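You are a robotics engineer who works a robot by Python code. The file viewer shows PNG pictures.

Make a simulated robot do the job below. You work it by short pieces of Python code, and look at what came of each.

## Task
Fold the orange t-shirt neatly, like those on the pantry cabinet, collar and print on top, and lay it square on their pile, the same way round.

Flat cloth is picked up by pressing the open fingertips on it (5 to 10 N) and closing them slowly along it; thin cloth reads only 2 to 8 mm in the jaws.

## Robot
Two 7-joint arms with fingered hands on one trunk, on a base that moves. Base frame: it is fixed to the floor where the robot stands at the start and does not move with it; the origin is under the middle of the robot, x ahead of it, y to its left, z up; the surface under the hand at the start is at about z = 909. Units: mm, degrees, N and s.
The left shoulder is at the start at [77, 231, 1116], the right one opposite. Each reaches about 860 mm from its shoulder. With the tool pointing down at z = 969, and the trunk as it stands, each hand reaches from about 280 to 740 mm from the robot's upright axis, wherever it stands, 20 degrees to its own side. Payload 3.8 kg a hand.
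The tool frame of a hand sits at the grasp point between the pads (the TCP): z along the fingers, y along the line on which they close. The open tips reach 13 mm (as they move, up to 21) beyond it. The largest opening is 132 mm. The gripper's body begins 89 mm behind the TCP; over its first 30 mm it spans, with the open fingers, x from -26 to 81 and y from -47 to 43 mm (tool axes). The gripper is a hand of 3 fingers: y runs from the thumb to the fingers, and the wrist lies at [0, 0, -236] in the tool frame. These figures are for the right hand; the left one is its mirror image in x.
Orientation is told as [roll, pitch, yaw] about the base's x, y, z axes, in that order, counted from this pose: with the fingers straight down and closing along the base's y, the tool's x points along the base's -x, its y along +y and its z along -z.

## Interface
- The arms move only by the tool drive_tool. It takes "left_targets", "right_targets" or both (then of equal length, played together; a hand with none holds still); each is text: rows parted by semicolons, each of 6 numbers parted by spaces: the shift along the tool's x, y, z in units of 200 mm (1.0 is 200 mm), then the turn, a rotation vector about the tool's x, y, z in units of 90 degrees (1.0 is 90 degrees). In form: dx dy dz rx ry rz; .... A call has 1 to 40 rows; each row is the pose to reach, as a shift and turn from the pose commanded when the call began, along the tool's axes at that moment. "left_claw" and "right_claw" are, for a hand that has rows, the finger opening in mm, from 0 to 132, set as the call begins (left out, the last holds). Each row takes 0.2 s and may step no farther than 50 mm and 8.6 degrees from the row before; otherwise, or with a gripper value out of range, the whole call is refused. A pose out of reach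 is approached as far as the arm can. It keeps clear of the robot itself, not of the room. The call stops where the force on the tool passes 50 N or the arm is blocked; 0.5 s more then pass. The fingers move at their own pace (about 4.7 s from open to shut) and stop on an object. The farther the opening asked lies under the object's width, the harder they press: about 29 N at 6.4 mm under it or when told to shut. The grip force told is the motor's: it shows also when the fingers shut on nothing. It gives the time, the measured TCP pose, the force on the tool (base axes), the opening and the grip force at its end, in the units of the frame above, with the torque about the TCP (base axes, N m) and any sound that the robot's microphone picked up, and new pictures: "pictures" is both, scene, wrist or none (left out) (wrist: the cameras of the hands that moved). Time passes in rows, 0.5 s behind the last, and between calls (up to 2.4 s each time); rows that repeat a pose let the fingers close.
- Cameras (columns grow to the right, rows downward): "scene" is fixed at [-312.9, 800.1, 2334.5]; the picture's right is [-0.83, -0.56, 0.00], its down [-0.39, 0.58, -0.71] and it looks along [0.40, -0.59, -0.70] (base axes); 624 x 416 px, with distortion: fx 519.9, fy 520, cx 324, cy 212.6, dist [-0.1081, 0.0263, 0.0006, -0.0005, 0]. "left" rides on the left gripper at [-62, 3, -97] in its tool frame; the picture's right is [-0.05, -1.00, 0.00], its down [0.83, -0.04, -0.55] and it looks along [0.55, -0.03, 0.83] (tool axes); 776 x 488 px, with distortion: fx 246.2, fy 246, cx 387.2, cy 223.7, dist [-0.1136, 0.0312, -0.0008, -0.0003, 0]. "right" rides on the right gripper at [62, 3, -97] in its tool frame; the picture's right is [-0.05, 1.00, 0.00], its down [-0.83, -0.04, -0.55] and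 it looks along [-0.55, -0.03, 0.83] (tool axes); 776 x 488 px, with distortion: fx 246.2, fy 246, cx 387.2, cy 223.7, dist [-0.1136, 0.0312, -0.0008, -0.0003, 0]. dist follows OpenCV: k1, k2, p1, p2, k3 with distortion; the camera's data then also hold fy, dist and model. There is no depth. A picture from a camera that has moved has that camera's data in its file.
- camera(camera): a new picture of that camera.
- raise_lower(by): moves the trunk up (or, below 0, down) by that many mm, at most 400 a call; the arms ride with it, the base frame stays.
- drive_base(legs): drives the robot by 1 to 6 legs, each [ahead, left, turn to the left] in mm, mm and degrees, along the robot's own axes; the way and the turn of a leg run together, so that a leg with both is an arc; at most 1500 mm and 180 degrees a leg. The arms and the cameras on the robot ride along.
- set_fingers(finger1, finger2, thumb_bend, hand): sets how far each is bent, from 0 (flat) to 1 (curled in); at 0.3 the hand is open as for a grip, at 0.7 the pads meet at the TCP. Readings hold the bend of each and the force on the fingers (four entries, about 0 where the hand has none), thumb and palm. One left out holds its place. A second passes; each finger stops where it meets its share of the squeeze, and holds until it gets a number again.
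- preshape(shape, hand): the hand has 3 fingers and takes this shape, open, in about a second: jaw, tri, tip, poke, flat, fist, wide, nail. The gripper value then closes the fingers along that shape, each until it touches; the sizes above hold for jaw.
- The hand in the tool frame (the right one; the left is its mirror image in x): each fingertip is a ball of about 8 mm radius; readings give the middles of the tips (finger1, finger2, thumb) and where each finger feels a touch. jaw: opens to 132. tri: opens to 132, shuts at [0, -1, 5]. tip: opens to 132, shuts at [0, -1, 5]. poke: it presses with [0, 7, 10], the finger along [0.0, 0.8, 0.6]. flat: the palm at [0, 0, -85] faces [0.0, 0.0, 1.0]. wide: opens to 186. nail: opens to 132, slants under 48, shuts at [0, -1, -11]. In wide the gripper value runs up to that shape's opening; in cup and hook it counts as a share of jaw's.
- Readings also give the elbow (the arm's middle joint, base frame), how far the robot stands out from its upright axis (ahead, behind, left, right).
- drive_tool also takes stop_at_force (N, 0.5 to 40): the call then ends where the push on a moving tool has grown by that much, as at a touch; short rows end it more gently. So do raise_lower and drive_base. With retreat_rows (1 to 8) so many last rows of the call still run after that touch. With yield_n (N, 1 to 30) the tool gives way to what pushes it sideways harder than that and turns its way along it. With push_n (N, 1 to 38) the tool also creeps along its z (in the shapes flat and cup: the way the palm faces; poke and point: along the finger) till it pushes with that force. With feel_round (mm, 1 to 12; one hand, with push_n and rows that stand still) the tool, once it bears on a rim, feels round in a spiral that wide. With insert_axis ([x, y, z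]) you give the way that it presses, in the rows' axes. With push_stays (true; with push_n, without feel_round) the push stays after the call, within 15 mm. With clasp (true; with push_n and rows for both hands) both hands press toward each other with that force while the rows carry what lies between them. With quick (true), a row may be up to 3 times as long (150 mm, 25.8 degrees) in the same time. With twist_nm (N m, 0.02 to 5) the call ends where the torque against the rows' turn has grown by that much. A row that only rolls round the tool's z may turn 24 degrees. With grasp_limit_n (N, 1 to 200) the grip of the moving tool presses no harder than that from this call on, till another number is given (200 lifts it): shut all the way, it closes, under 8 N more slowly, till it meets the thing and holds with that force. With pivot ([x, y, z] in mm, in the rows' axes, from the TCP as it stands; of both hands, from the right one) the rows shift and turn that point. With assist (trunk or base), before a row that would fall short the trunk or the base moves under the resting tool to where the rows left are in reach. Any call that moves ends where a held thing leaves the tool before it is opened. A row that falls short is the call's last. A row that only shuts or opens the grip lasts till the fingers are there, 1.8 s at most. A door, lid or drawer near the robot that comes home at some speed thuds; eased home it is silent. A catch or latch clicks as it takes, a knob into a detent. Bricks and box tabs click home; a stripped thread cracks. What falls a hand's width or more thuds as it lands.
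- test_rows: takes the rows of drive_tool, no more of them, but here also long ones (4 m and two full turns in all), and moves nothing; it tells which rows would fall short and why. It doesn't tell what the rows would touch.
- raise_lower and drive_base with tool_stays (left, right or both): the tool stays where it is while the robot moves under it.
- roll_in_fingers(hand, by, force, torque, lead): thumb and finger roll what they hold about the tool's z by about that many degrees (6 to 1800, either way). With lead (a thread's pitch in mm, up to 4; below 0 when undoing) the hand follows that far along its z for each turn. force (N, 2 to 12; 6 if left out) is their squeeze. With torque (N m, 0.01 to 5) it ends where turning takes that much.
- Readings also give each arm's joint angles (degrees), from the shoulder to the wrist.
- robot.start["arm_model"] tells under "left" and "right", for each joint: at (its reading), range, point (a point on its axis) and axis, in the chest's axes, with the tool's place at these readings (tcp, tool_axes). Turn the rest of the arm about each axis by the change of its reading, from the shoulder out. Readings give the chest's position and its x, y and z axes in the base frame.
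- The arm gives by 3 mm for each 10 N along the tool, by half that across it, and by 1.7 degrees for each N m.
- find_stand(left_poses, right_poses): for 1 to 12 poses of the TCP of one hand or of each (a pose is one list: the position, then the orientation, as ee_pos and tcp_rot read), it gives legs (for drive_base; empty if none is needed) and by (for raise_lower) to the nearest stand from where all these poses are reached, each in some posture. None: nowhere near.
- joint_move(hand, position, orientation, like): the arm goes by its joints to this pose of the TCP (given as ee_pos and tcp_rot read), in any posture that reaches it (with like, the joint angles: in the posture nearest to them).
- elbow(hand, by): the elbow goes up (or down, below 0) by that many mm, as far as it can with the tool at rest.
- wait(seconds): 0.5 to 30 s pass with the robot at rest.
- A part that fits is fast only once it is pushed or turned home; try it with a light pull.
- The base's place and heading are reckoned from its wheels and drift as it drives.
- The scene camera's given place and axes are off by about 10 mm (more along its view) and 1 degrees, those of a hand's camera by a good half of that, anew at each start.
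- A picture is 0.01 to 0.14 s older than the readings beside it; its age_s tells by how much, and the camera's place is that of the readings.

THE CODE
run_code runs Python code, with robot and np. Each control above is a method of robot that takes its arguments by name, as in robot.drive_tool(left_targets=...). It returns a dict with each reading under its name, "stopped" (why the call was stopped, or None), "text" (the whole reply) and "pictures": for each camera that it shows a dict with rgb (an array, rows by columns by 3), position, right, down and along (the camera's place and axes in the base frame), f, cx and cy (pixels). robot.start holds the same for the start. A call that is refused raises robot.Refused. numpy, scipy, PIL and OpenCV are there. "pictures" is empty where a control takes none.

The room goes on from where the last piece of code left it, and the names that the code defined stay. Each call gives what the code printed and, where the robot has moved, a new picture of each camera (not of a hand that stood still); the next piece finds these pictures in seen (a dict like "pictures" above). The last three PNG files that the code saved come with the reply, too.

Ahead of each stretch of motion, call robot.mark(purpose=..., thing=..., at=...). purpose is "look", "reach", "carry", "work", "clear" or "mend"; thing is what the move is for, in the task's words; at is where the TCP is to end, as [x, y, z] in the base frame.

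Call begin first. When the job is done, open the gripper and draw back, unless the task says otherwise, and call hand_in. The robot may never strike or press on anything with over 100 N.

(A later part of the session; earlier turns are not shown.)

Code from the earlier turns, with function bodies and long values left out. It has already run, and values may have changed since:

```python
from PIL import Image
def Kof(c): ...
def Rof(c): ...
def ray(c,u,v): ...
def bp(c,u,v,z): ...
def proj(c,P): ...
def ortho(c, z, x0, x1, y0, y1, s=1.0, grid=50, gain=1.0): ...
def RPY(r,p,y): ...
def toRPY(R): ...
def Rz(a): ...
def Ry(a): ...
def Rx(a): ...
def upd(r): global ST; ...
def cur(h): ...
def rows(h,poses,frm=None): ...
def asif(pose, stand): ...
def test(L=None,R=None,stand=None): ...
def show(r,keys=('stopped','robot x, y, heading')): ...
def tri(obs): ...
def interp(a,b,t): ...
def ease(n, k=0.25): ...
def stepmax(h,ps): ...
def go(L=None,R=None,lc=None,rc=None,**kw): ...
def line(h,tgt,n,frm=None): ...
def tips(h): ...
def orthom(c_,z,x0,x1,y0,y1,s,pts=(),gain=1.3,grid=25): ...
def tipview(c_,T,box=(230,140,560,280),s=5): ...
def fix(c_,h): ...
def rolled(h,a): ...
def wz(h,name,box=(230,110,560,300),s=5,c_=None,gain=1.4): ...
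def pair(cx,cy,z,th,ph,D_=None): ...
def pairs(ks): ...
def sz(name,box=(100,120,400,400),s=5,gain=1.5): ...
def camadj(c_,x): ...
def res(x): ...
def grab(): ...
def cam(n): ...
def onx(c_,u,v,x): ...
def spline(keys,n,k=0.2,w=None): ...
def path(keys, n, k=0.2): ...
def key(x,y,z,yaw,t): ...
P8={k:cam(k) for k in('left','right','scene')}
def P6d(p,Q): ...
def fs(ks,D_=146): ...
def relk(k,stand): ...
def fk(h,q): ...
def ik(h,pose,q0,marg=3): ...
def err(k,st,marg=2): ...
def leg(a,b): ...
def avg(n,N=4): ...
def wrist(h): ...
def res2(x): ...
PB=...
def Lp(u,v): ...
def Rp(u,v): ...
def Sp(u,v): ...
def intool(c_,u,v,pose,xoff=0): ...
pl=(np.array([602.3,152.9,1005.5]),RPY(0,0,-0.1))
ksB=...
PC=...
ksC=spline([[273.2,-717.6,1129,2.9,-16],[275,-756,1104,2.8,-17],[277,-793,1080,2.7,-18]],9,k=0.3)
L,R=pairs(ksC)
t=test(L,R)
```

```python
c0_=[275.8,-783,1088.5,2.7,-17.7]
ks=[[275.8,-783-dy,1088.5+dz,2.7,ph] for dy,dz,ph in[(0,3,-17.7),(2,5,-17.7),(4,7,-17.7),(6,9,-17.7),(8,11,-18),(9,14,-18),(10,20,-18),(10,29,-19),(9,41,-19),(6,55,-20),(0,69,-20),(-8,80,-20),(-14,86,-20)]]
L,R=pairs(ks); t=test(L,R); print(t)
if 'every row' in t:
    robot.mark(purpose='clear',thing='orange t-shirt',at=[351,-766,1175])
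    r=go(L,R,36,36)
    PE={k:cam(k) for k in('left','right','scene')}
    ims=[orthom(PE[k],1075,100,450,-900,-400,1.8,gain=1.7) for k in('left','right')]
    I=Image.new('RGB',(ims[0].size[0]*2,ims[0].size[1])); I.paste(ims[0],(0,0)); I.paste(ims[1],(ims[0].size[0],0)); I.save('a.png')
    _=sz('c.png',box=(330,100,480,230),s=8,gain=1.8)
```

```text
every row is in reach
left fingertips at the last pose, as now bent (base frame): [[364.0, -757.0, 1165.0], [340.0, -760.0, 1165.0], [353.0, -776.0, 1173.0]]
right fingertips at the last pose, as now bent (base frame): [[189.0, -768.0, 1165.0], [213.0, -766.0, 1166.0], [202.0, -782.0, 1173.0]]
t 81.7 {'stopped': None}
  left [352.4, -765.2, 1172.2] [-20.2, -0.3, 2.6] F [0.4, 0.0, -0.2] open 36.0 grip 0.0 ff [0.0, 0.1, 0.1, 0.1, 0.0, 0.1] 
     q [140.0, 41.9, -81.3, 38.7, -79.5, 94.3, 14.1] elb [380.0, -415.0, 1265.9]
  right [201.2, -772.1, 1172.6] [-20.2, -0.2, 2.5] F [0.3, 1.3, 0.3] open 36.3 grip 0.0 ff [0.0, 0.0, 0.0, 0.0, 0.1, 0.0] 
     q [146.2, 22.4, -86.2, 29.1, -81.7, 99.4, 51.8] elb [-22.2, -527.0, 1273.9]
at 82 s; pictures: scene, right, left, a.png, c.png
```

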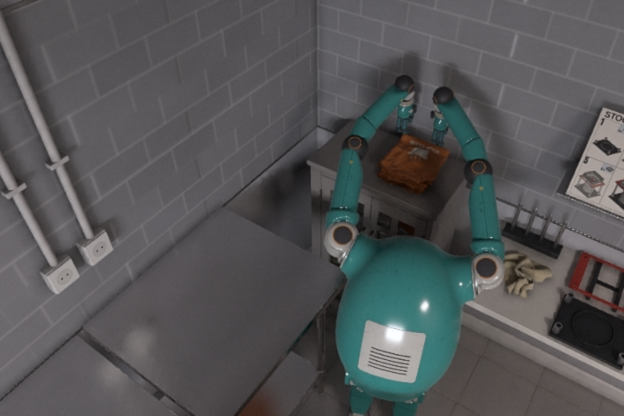

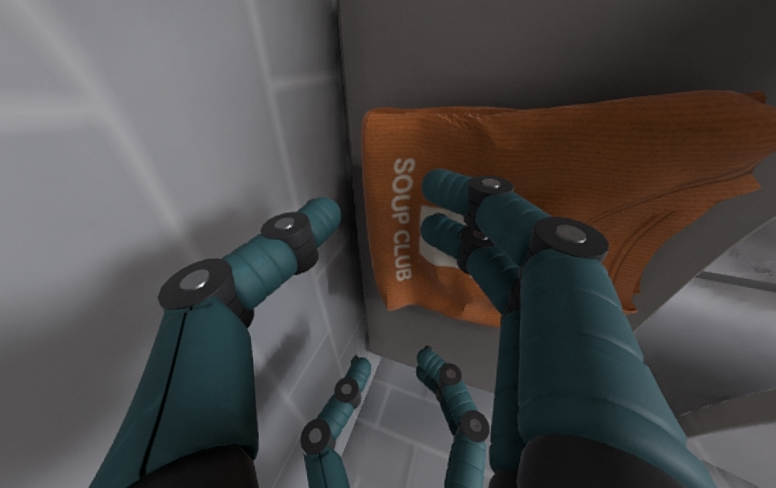

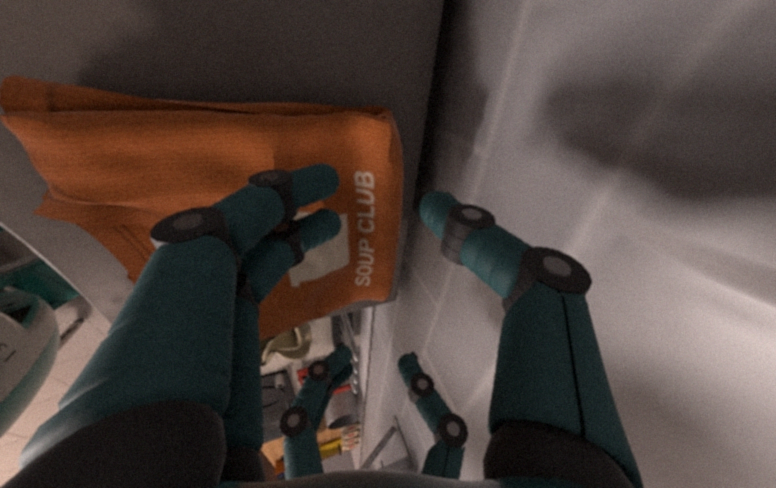

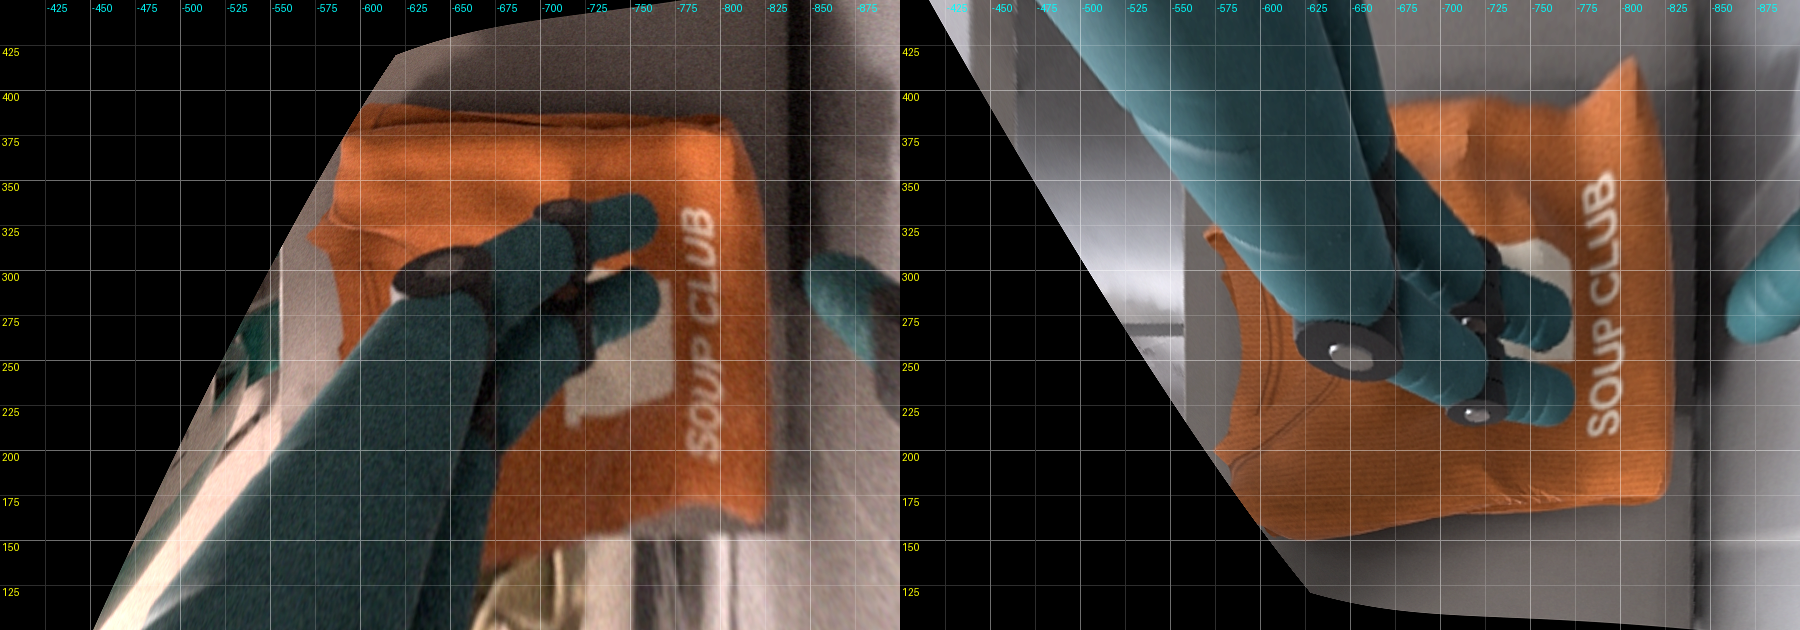

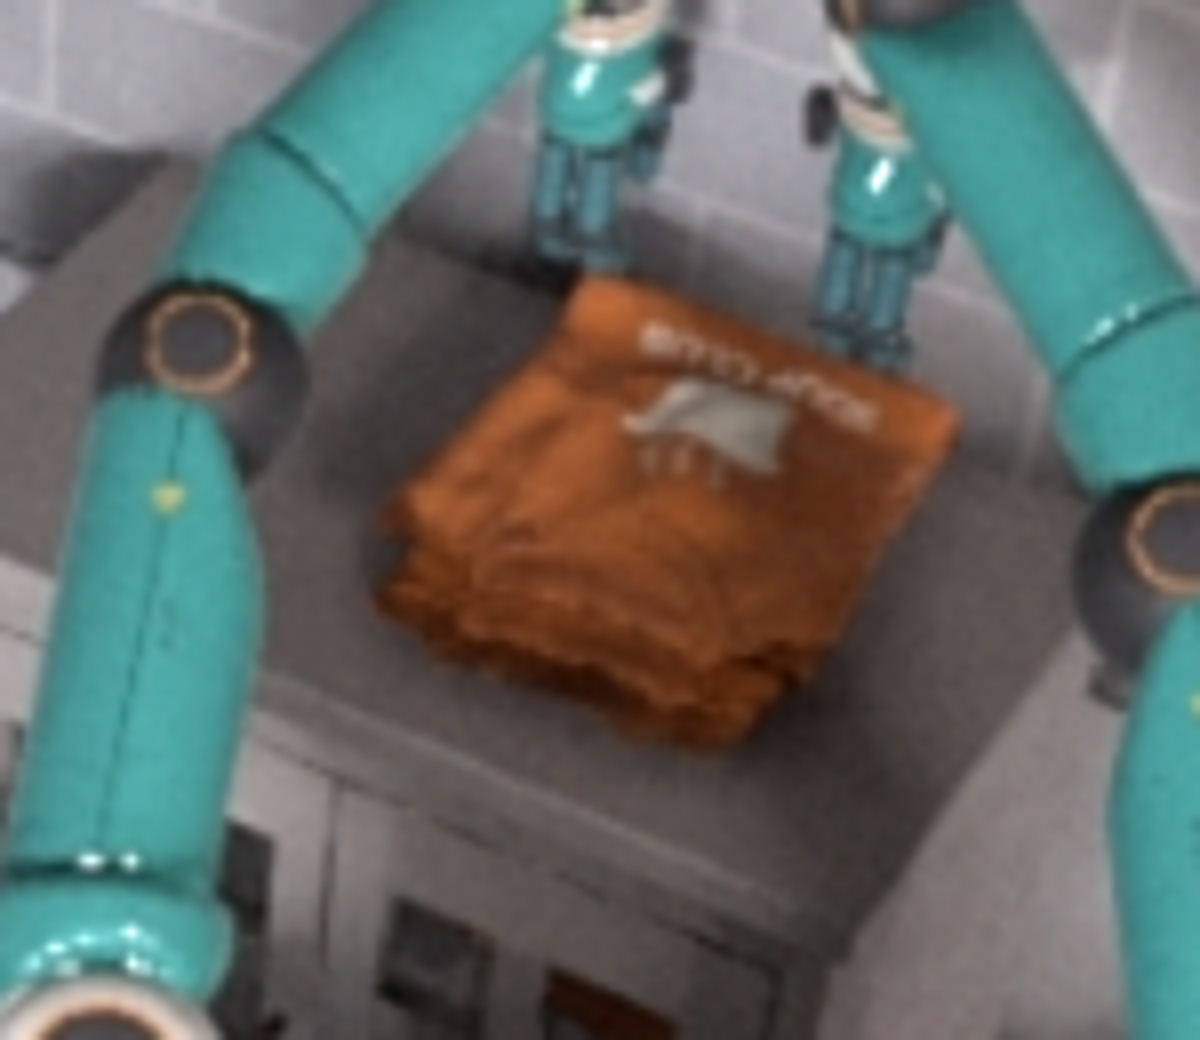

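```python
wz('left','a.png',box=(0,60,440,350),s=4,c_=PE['left'],gain=1.9); _=wz('right','b.png',box=(336,70,776,350),s=4,c_=PE['right'],gain=1.9)
for n,a_,b_ in[('fold +x',(388,110),(389,310)),('fold -x',(383,301),(367,111)),('B',(365,172),(403,281)),('S',(362,286),(405,158)),('collar tip +x',(34,213),(634,311))]:
    X,e=tri([(PE['left'],*a_),(PE['right'],*b_)]); print(n,np.round(X),e)
```

```text
fold +x [ 387. -797. 1095.] [array([1.5, 0.1]), array([ 0.9, -0. ])]
fold -x [ 171. -816. 1085.] [array([0.9, 0.1]), array([ 1.5, -0.1])]
B [ 339. -784. 1088.] [array([0.3, 0. ]), array([ 0.2, -0. ])]
S [ 205. -787. 1084.] [array([-0.1,  0. ]), array([-0.1, -0. ])]
collar tip +x [ 319. -571. 1076.] [array([ 0.5, -0.1]), array([0.2, 0.1])]
at 82 s; pictures: a.png, b.png
```

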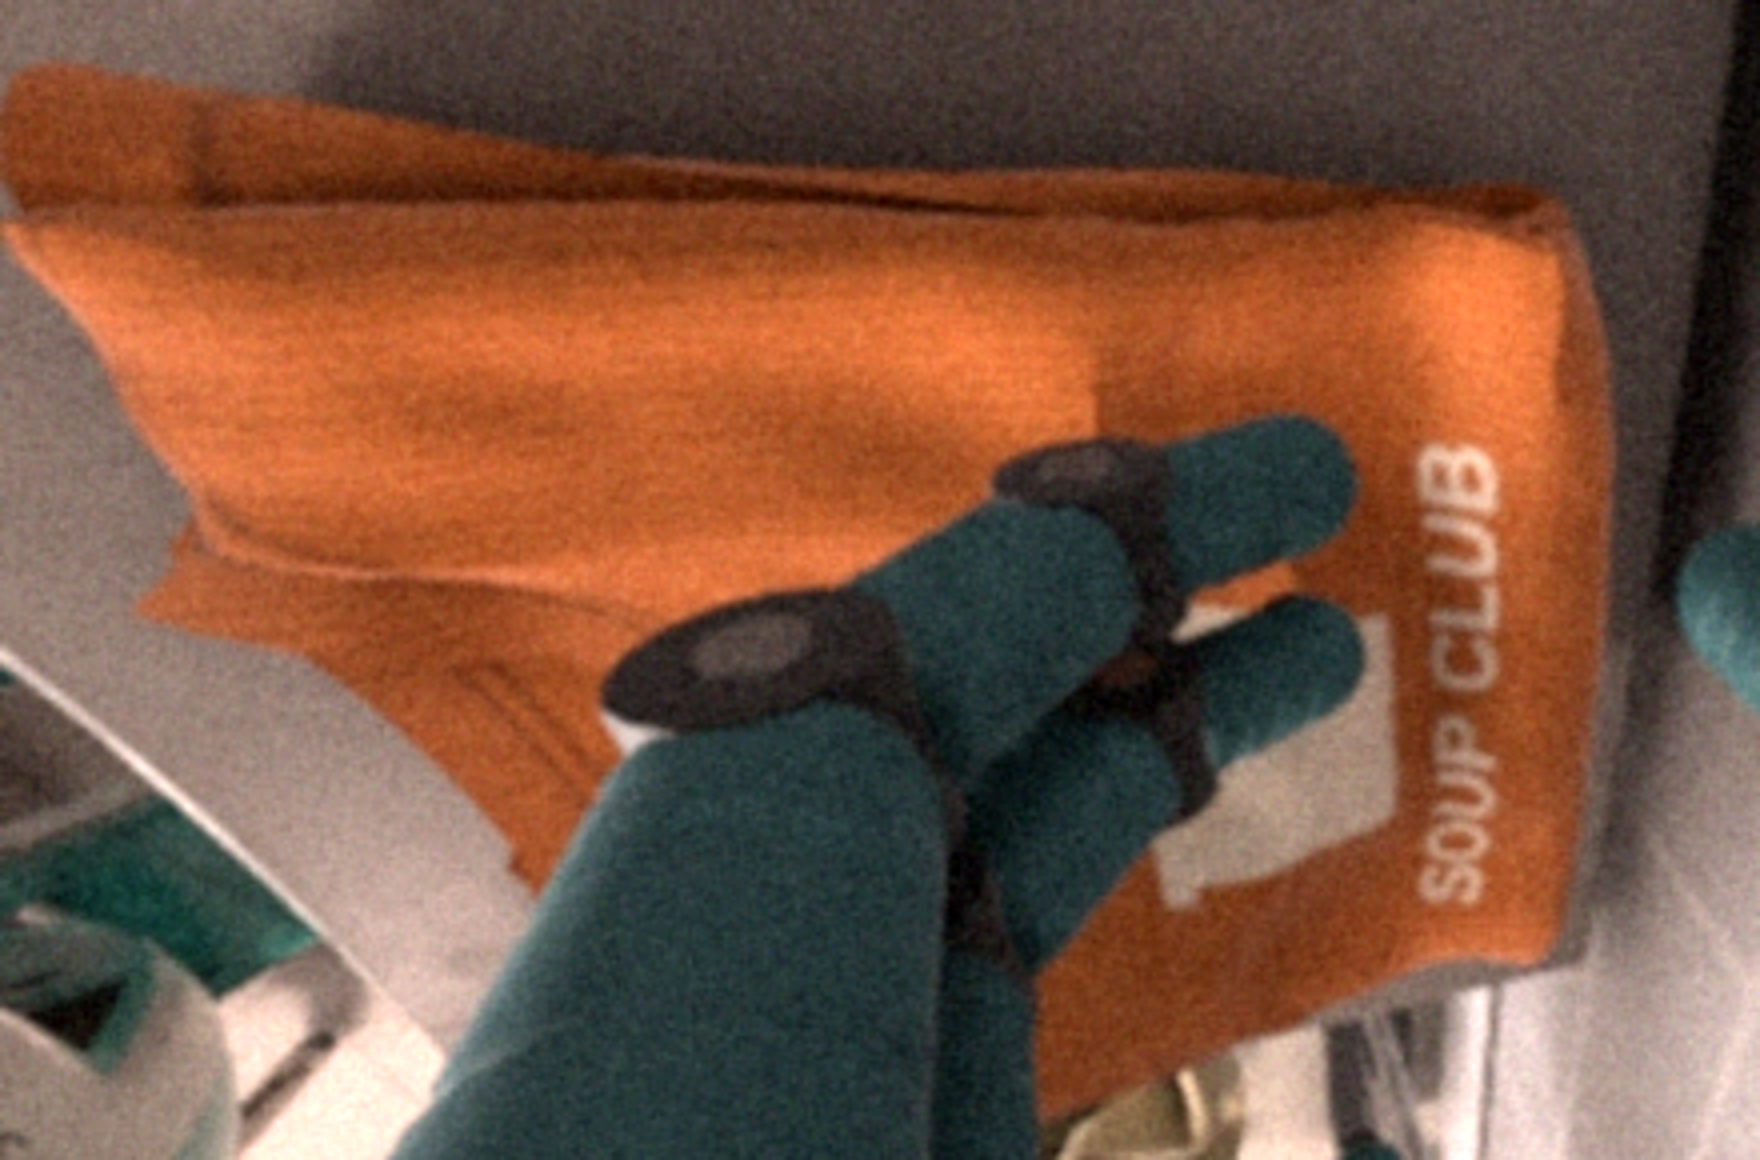

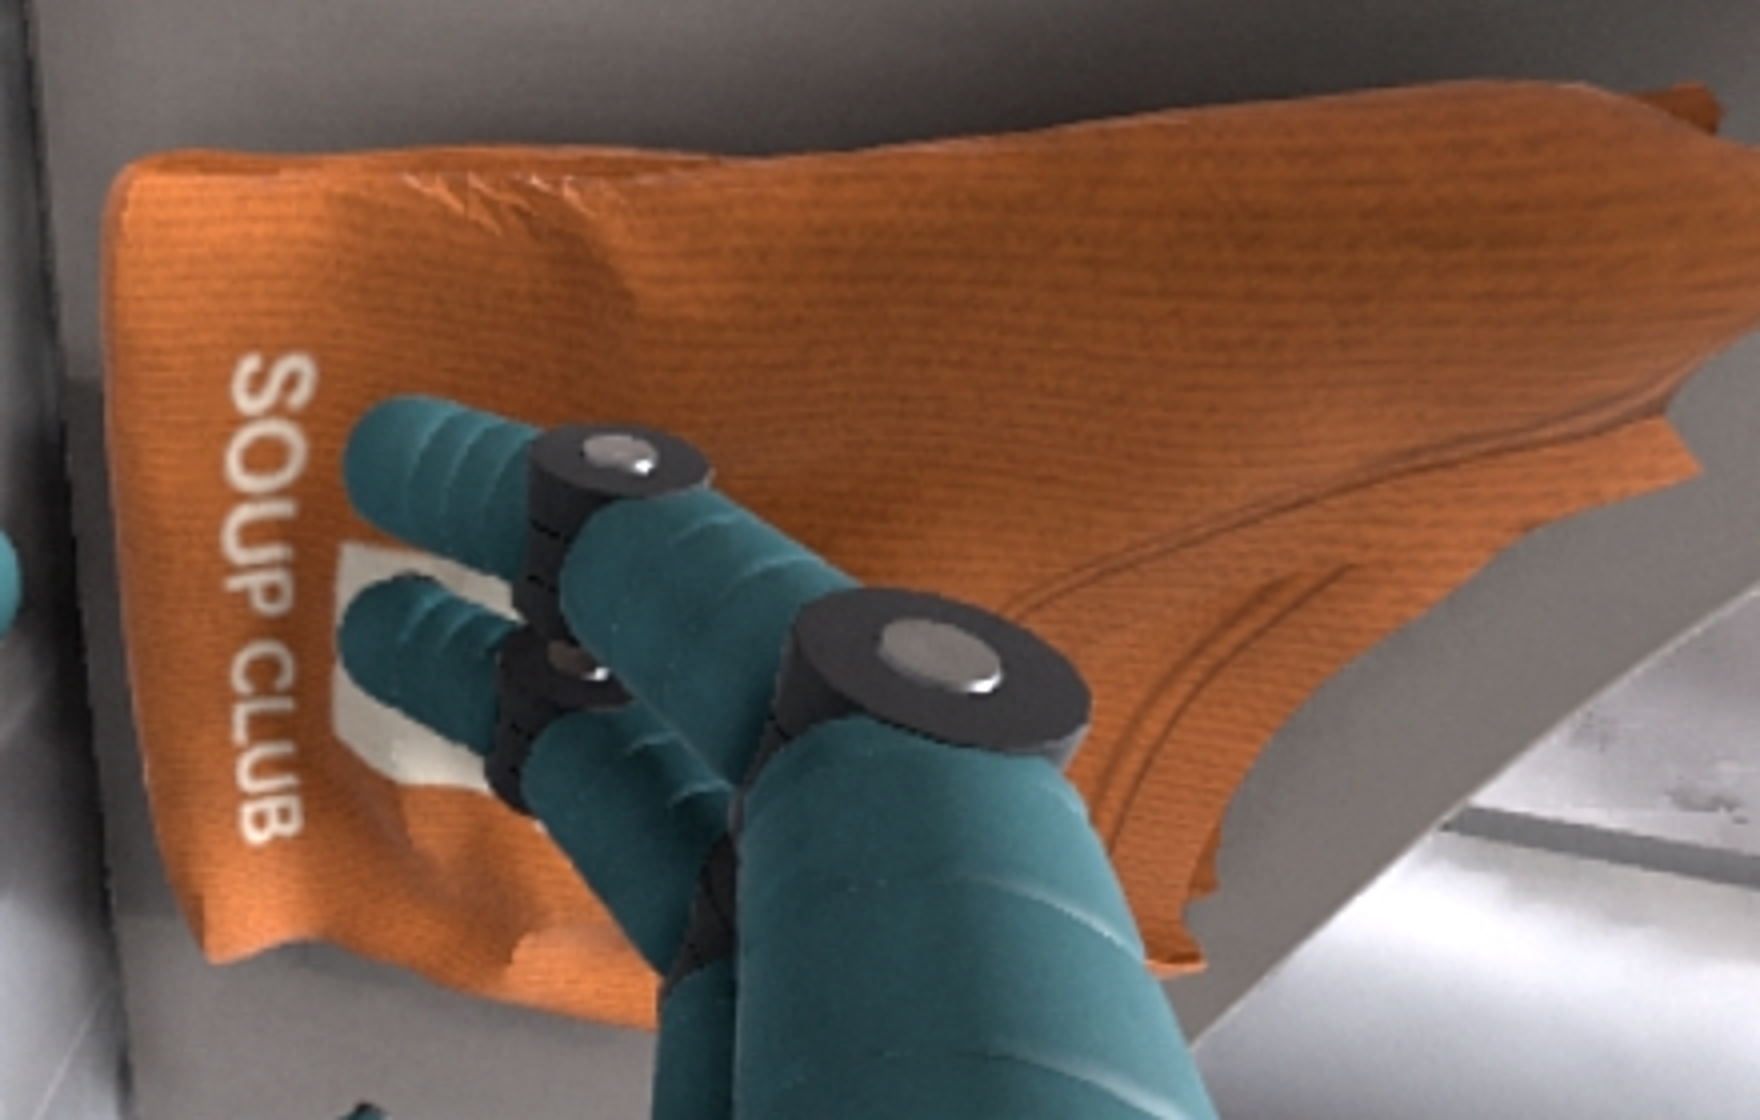

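```python
l,r_,s_=PE['left'],PE['right'],PE['scene']
def Sp(u,v): return (s_,330+u/8-.5,100+v/8-.5)
for n,o in [('pot bottom +x',[(l,345.7,213.3),(r_,419.3,253.3)]),('pot bottom -x',[(l,348,265),(r_,421.5,205.5)]),('handle -x',[(l,294.5,284.5),Sp(775,470)]),('handle +x',[(r_,470.5,276.5),Sp(628,420)]),
   ('B chk',[(l,365,172),Sp(645,335)]),('S chk',[(r_,405,158),Sp(878,420)]),('shoulder +x',[(l,1,116),Sp(405,492)]),('hem +x',[(l,3,78),Sp(382,520)]),('tip -x',[(r_,761,186),Sp(690,672)]),('hem -x',[(r_,765,93),Sp(805,680)]),('shoulder -x',[(r_,730,91),Sp(835,645)])]:
    X,e=tri(o); print(n,np.round(X),e)
sN=avg('scene',6)
im=np.clip(sN['rgb'][125:205,365:460].astype(float)*2.1,0,255).astype(np.uint8); Image.fromarray(im).resize((1330,1120),Image.LANCZOS).save('a.png')
```

```text
pot bottom +x [ 299. -770. 1083.] [array([0.4, 0. ]), array([0.3, 0. ])]
pot bottom -x [ 243. -771. 1088.] [array([-0.,  0.]), array([ 0., -0.])]
handle -x [ 230. -718. 1088.] [array([-0.3, -0.2]), array([ 0.1, -0.1])]
handle +x [ 311. -718. 1084.] [array([ 0.7, -1.4]), array([-0.2, -0.3])]
B chk [ 336. -786. 1082.] [array([0.2, 0.3]), array([-0.1,  0. ])]
S chk [ 206. -787. 1085.] [array([-0.1,  1.1]), array([0.2, 0.1])]
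shoulder +x [ 374. -600. 1087.] [array([10.4,  5.9]), array([-0.6, -0.1])]
hem +x [ 386. -598. 1066.] [array([18.4, 12.1]), array([-1.1, -0.3])]
tip -x [ 200. -574. 1075.] [array([-1.7,  2.5]), array([0.3, 0.2])]
hem -x [ 154. -603. 1072.] [array([-1.8,  2.6]), array([0.2, 0.1])]
shoulder -x [ 151. -621. 1083.] [array([-0. , -0.1]), array([-0., -0.])]
at 82 s; pictures: a.png
```

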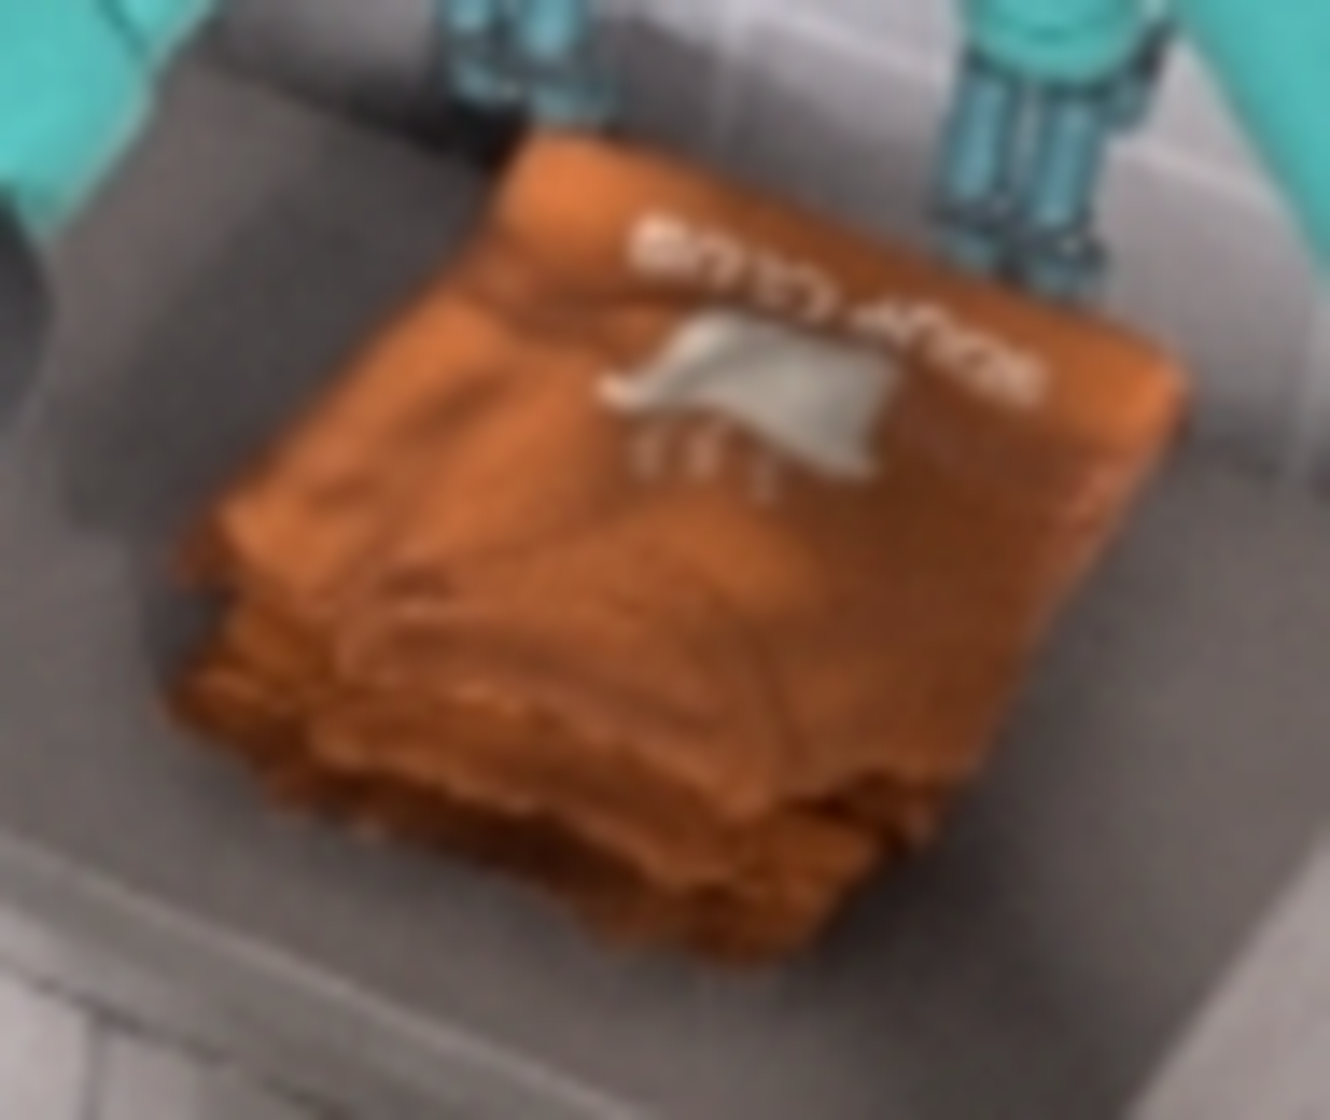

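```python
ks=spline([[276.8,-768.6,1172.4,2.6,-20],[275,-700,1198,2.6,-20],[272,-610,1215,2.6,-20]],11,k=0.3)
ps=[pair(*k,D_=150+30*(i+1)/11) for i,k in enumerate(ks)]; L=[p[0] for p in ps]; R=[p[1] for p in ps]
t=test(L,R); print(t)
if 'every row' in t:
    robot.mark(purpose='clear',thing='orange t-shirt',at=[362,-606,1215])
    r=go(L,R,132,132)
    PF={k:avg(k,3) for k in('left','right','scene')}
    ims=[orthom(PF[k],1082,100,450,-880,-500,2.4,gain=1.7) for k in('left','right')]
    I=Image.new('RGB',(ims[0].size[0]*2,ims[0].size[1])); I.paste(ims[0],(0,0)); I.paste(ims[1],(ims[0].size[0],0)); I.save('c.png')
    wz('left','a.png',box=(260,60,580,320),s=5,c_=PF['left'],gain=1.9); _=wz('right','b.png',box=(200,60,520,320),s=5,c_=PF['right'],gain=1.9)
```

```text
every row is in reach
left fingertips at the last pose, as now bent (base frame): [[373.0, -583.0, 1201.0], [349.0, -584.0, 1201.0], [363.0, -632.0, 1221.0]]
right fingertips at the last pose, as now bent (base frame): [[170.0, -592.0, 1201.0], [194.0, -591.0, 1201.0], [184.0, -641.0, 1220.0]]
t 84.2 {'stopped': None}
  left [361.5, -605.7, 1215.2] [-20.3, 0.3, 2.7] F [0.1, -0.3, -0.1] open 131.7 grip 0.0 ff [0.0, 0.0, 0.1, 0.0, 0.0, 0.1] 
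     q [144.4, 69.9, -75.0, 84.3, -72.4, 101.4, 35.6] elb [493.0, -303.9, 1285.3]
  right [182.4, -614.0, 1214.8] [-20.1, 0.2, 2.5] F [0.7, 0.9, 0.7] open 131.7 grip 0.1 ff [0.0, 0.0, 0.0, 0.0, 0.0, 0.0] 
     q [154.4, 36.7, -79.3, 71.3, -72.4, 106.2, 83.5] elb [-100.1, -520.0, 1331.1]
at 84 s; pictures: scene, right, left, c.png, a.png, b.png
```

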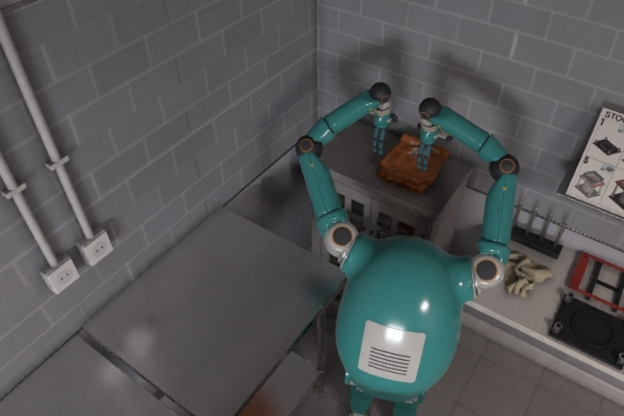

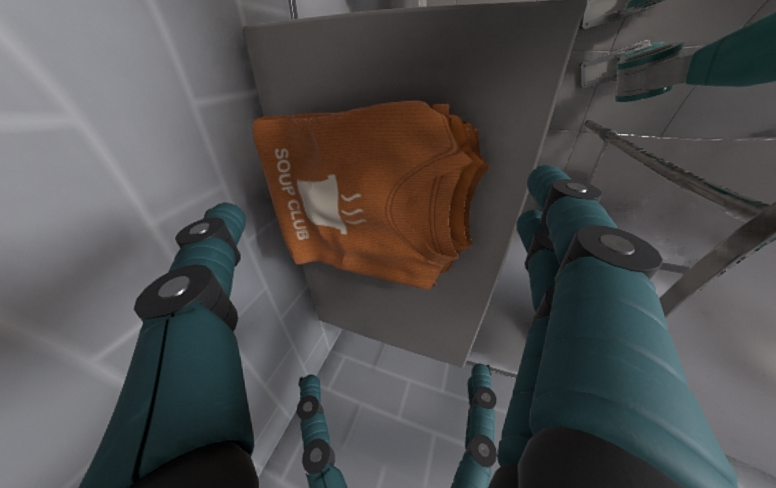

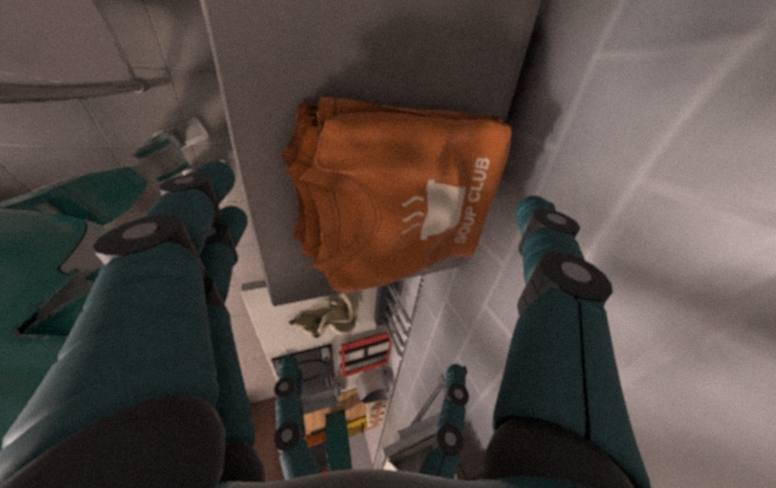

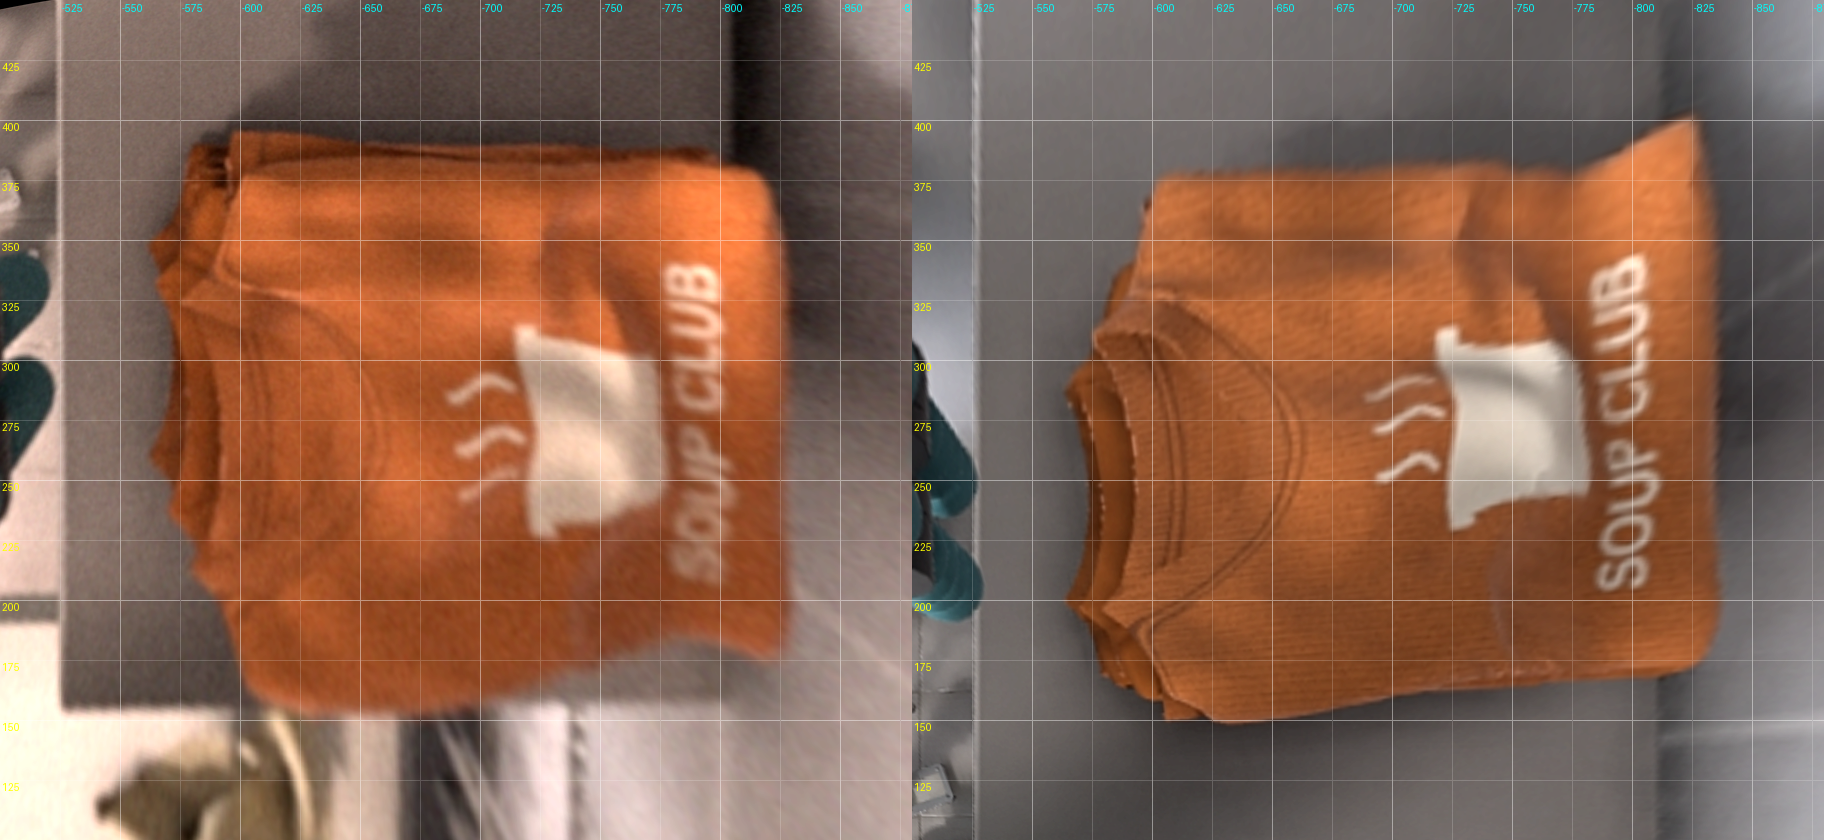

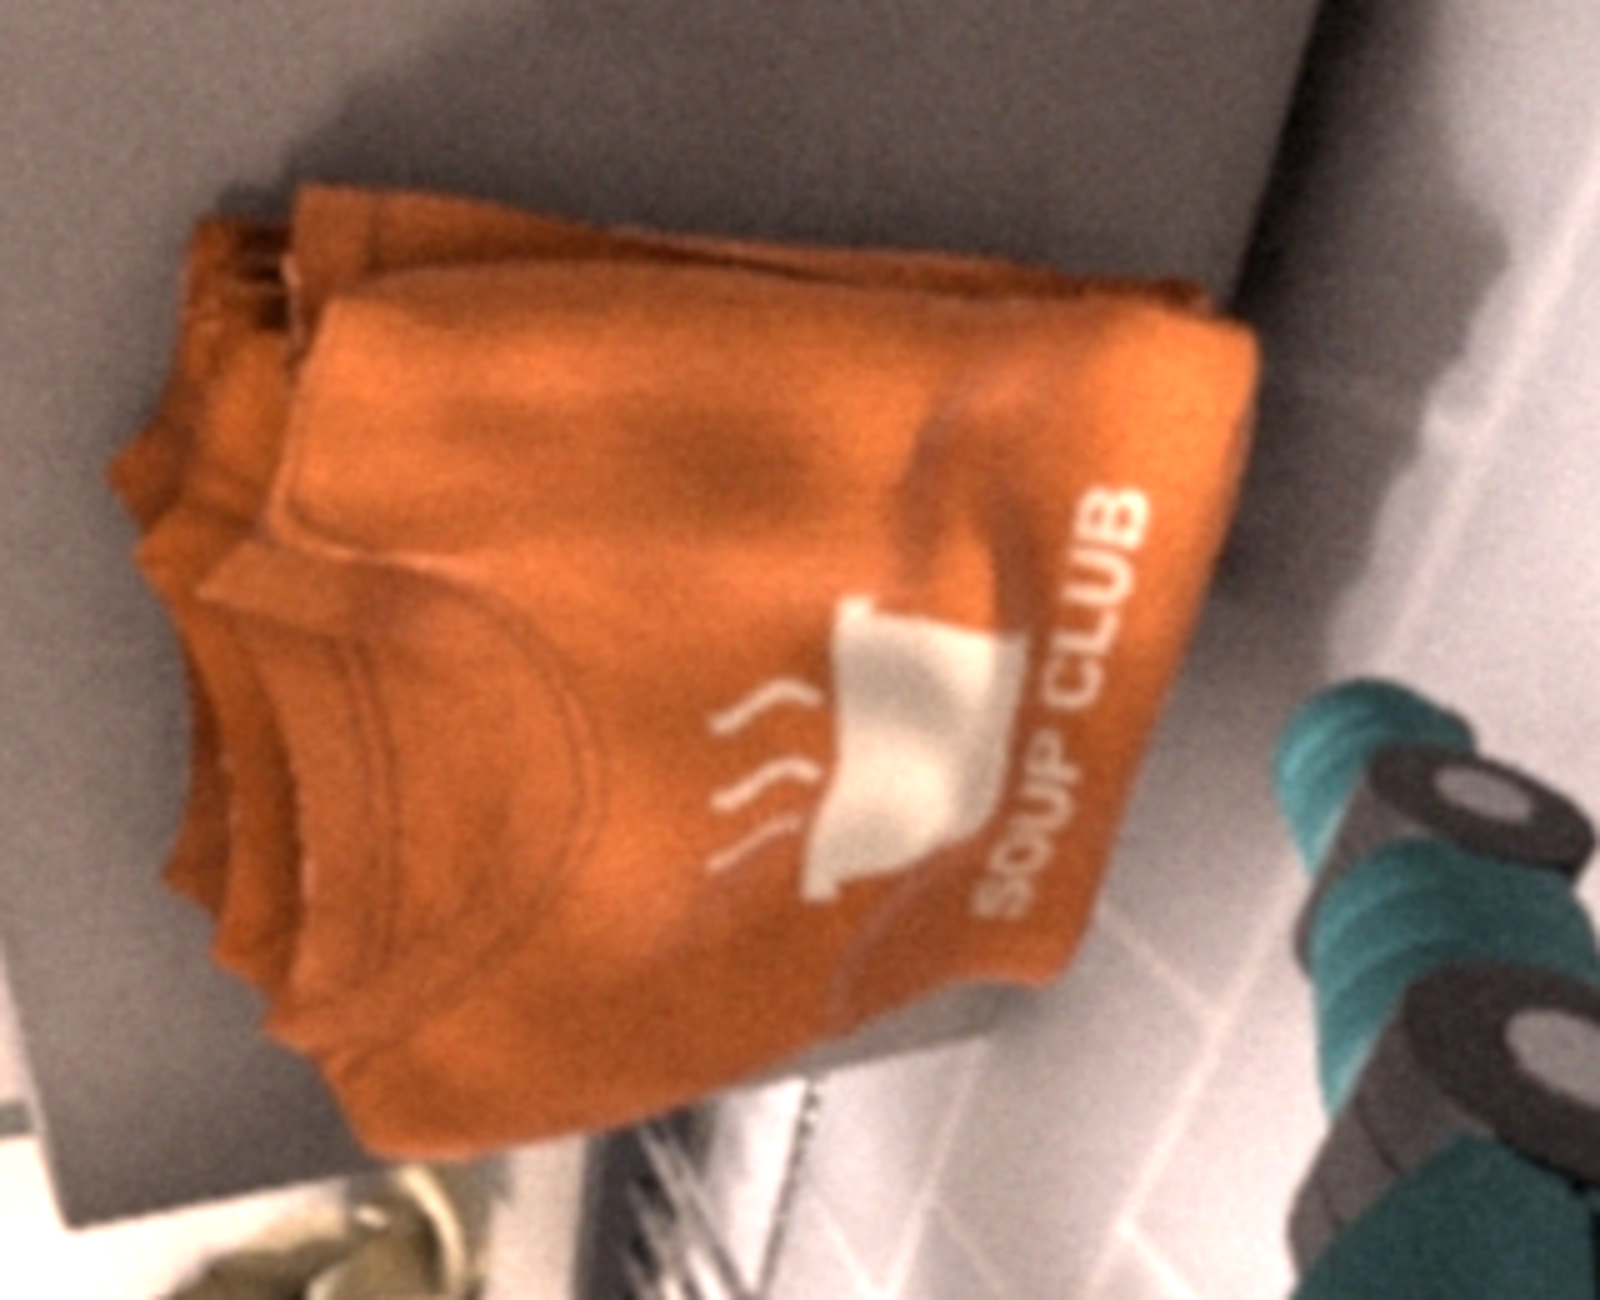

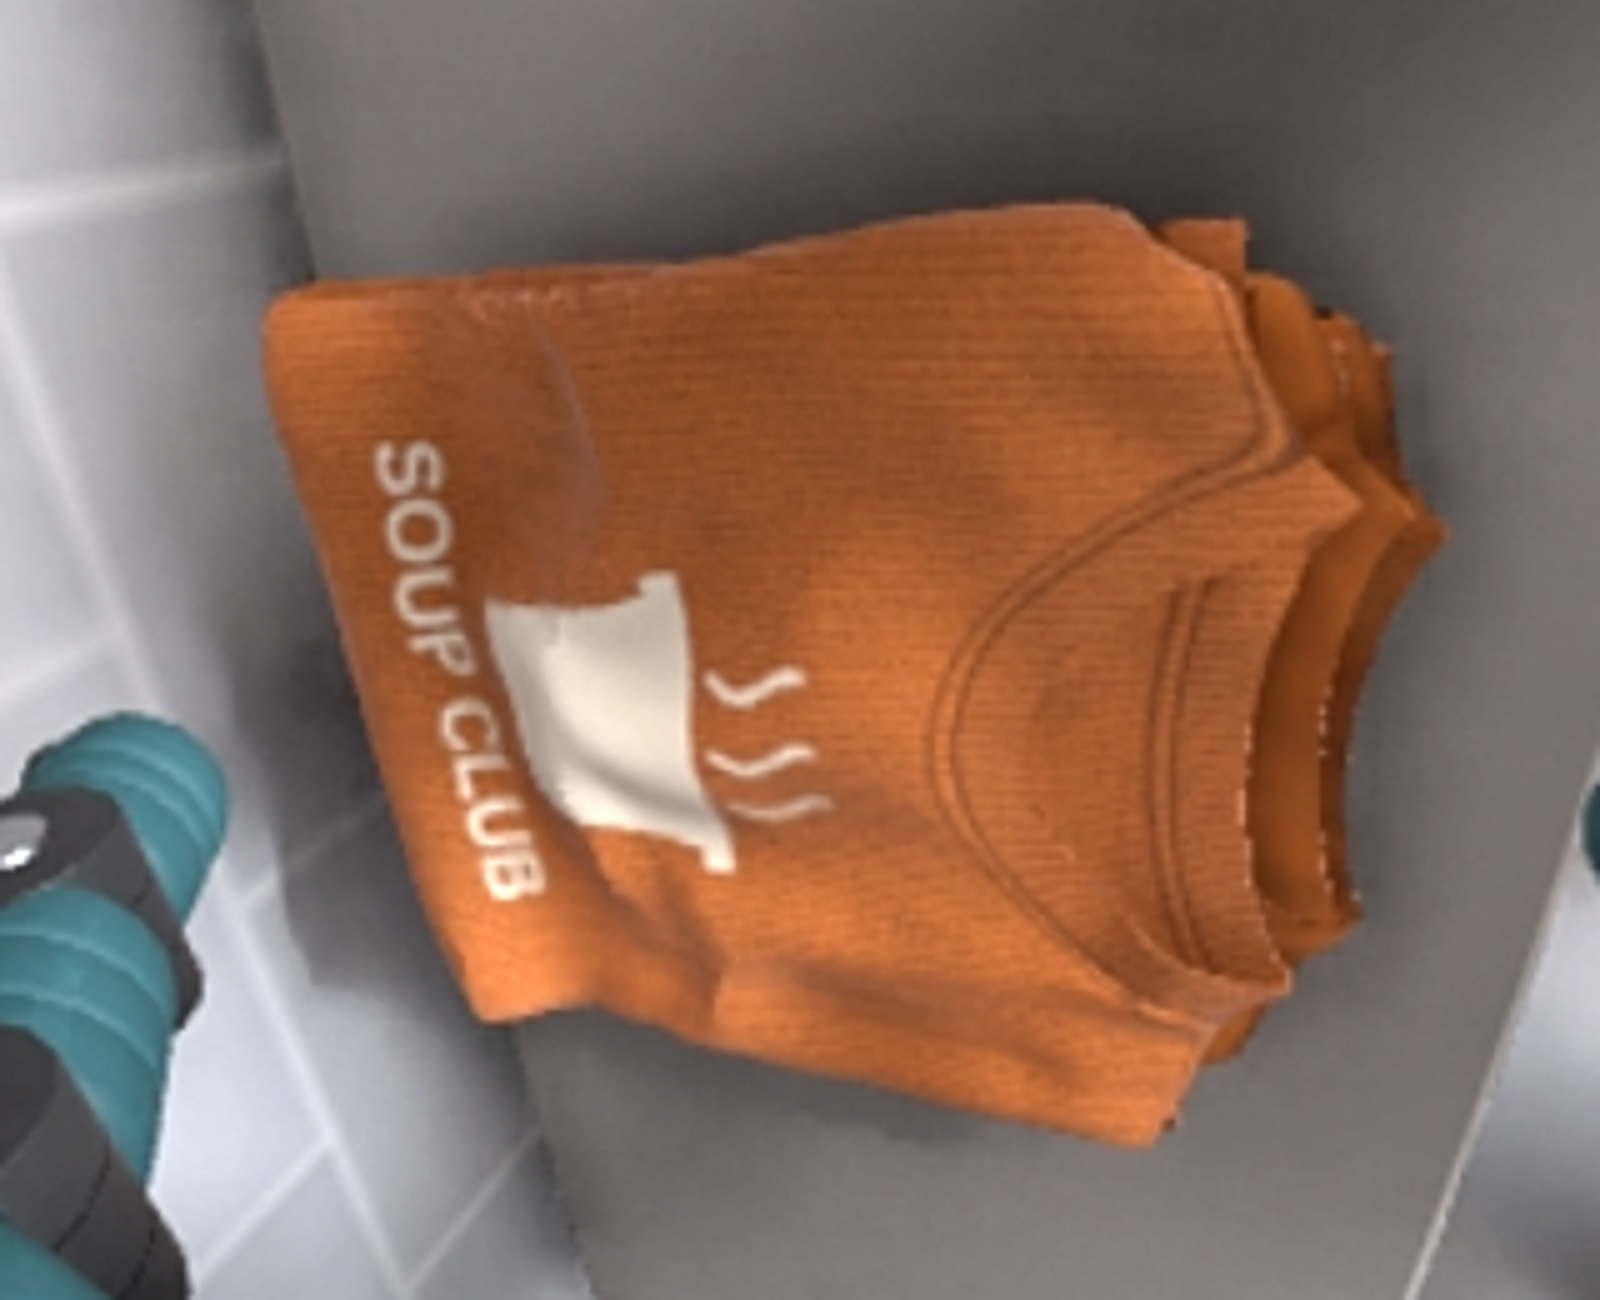

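```python
ks=spline([[272,-610,1215,2.6,-20],[262,-540,1222,5,-20],[248,-470,1222,8,-18]],9,k=0.3)
ps=[pair(*k,D_=180+90*(i+1)/9) for i,k in enumerate(ks)]; L=[p[0] for p in ps]; R=[p[1] for p in ps]
t=test(L,R); print(t)
if 'every row' in t:
    robot.mark(purpose='clear',thing='orange t-shirt',at=[float(v) for v in L[-1][0]])
    r=go(L,R)
    sN=avg('scene',4)
    im=np.clip(sN['rgb'][110:215,345:475].astype(float)*2.0,0,255).astype(np.uint8); Image.fromarray(im).resize((1300,1050),Image.LANCZOS).save('a.png')
```

```text
every row is in reach
left fingertips at the last pose, as now bent (base frame): [[385.0, -381.0, 1195.0], [361.0, -385.0, 1195.0], [392.0, -523.0, 1242.0]]
right fingertips at the last pose, as now bent (base frame): [[93.0, -422.0, 1194.0], [117.0, -419.0, 1195.0], [124.0, -561.0, 1241.0]]
t 86.3 {'stopped': None}
  left [381.6, -451.3, 1222.3] [-18.0, -0.1, 7.8] F [0.4, -0.2, -0.2] open 131.7 grip 0.1 ff [0.0, 0.0, 0.0, 0.0, 0.0, 0.0] 
     q [152.0, 89.2, -72.1, 107.3, -60.1, 110.2, 49.2] elb [539.7, -201.1, 1274.9]
  right [114.2, -489.1, 1221.8] [-18.0, -0.2, 8.0] F [0.1, 0.8, 0.0] open 131.7 grip 0.1 ff [0.0, 0.1, 0.0, 0.0, 0.0, 0.0] 
     q [159.9, 48.0, -71.7, 97.9, -57.7, 106.5, 99.6] elb [-167.2, -506.9, 1357.9]
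at 86 s; pictures: scene, right, left, a.png
```

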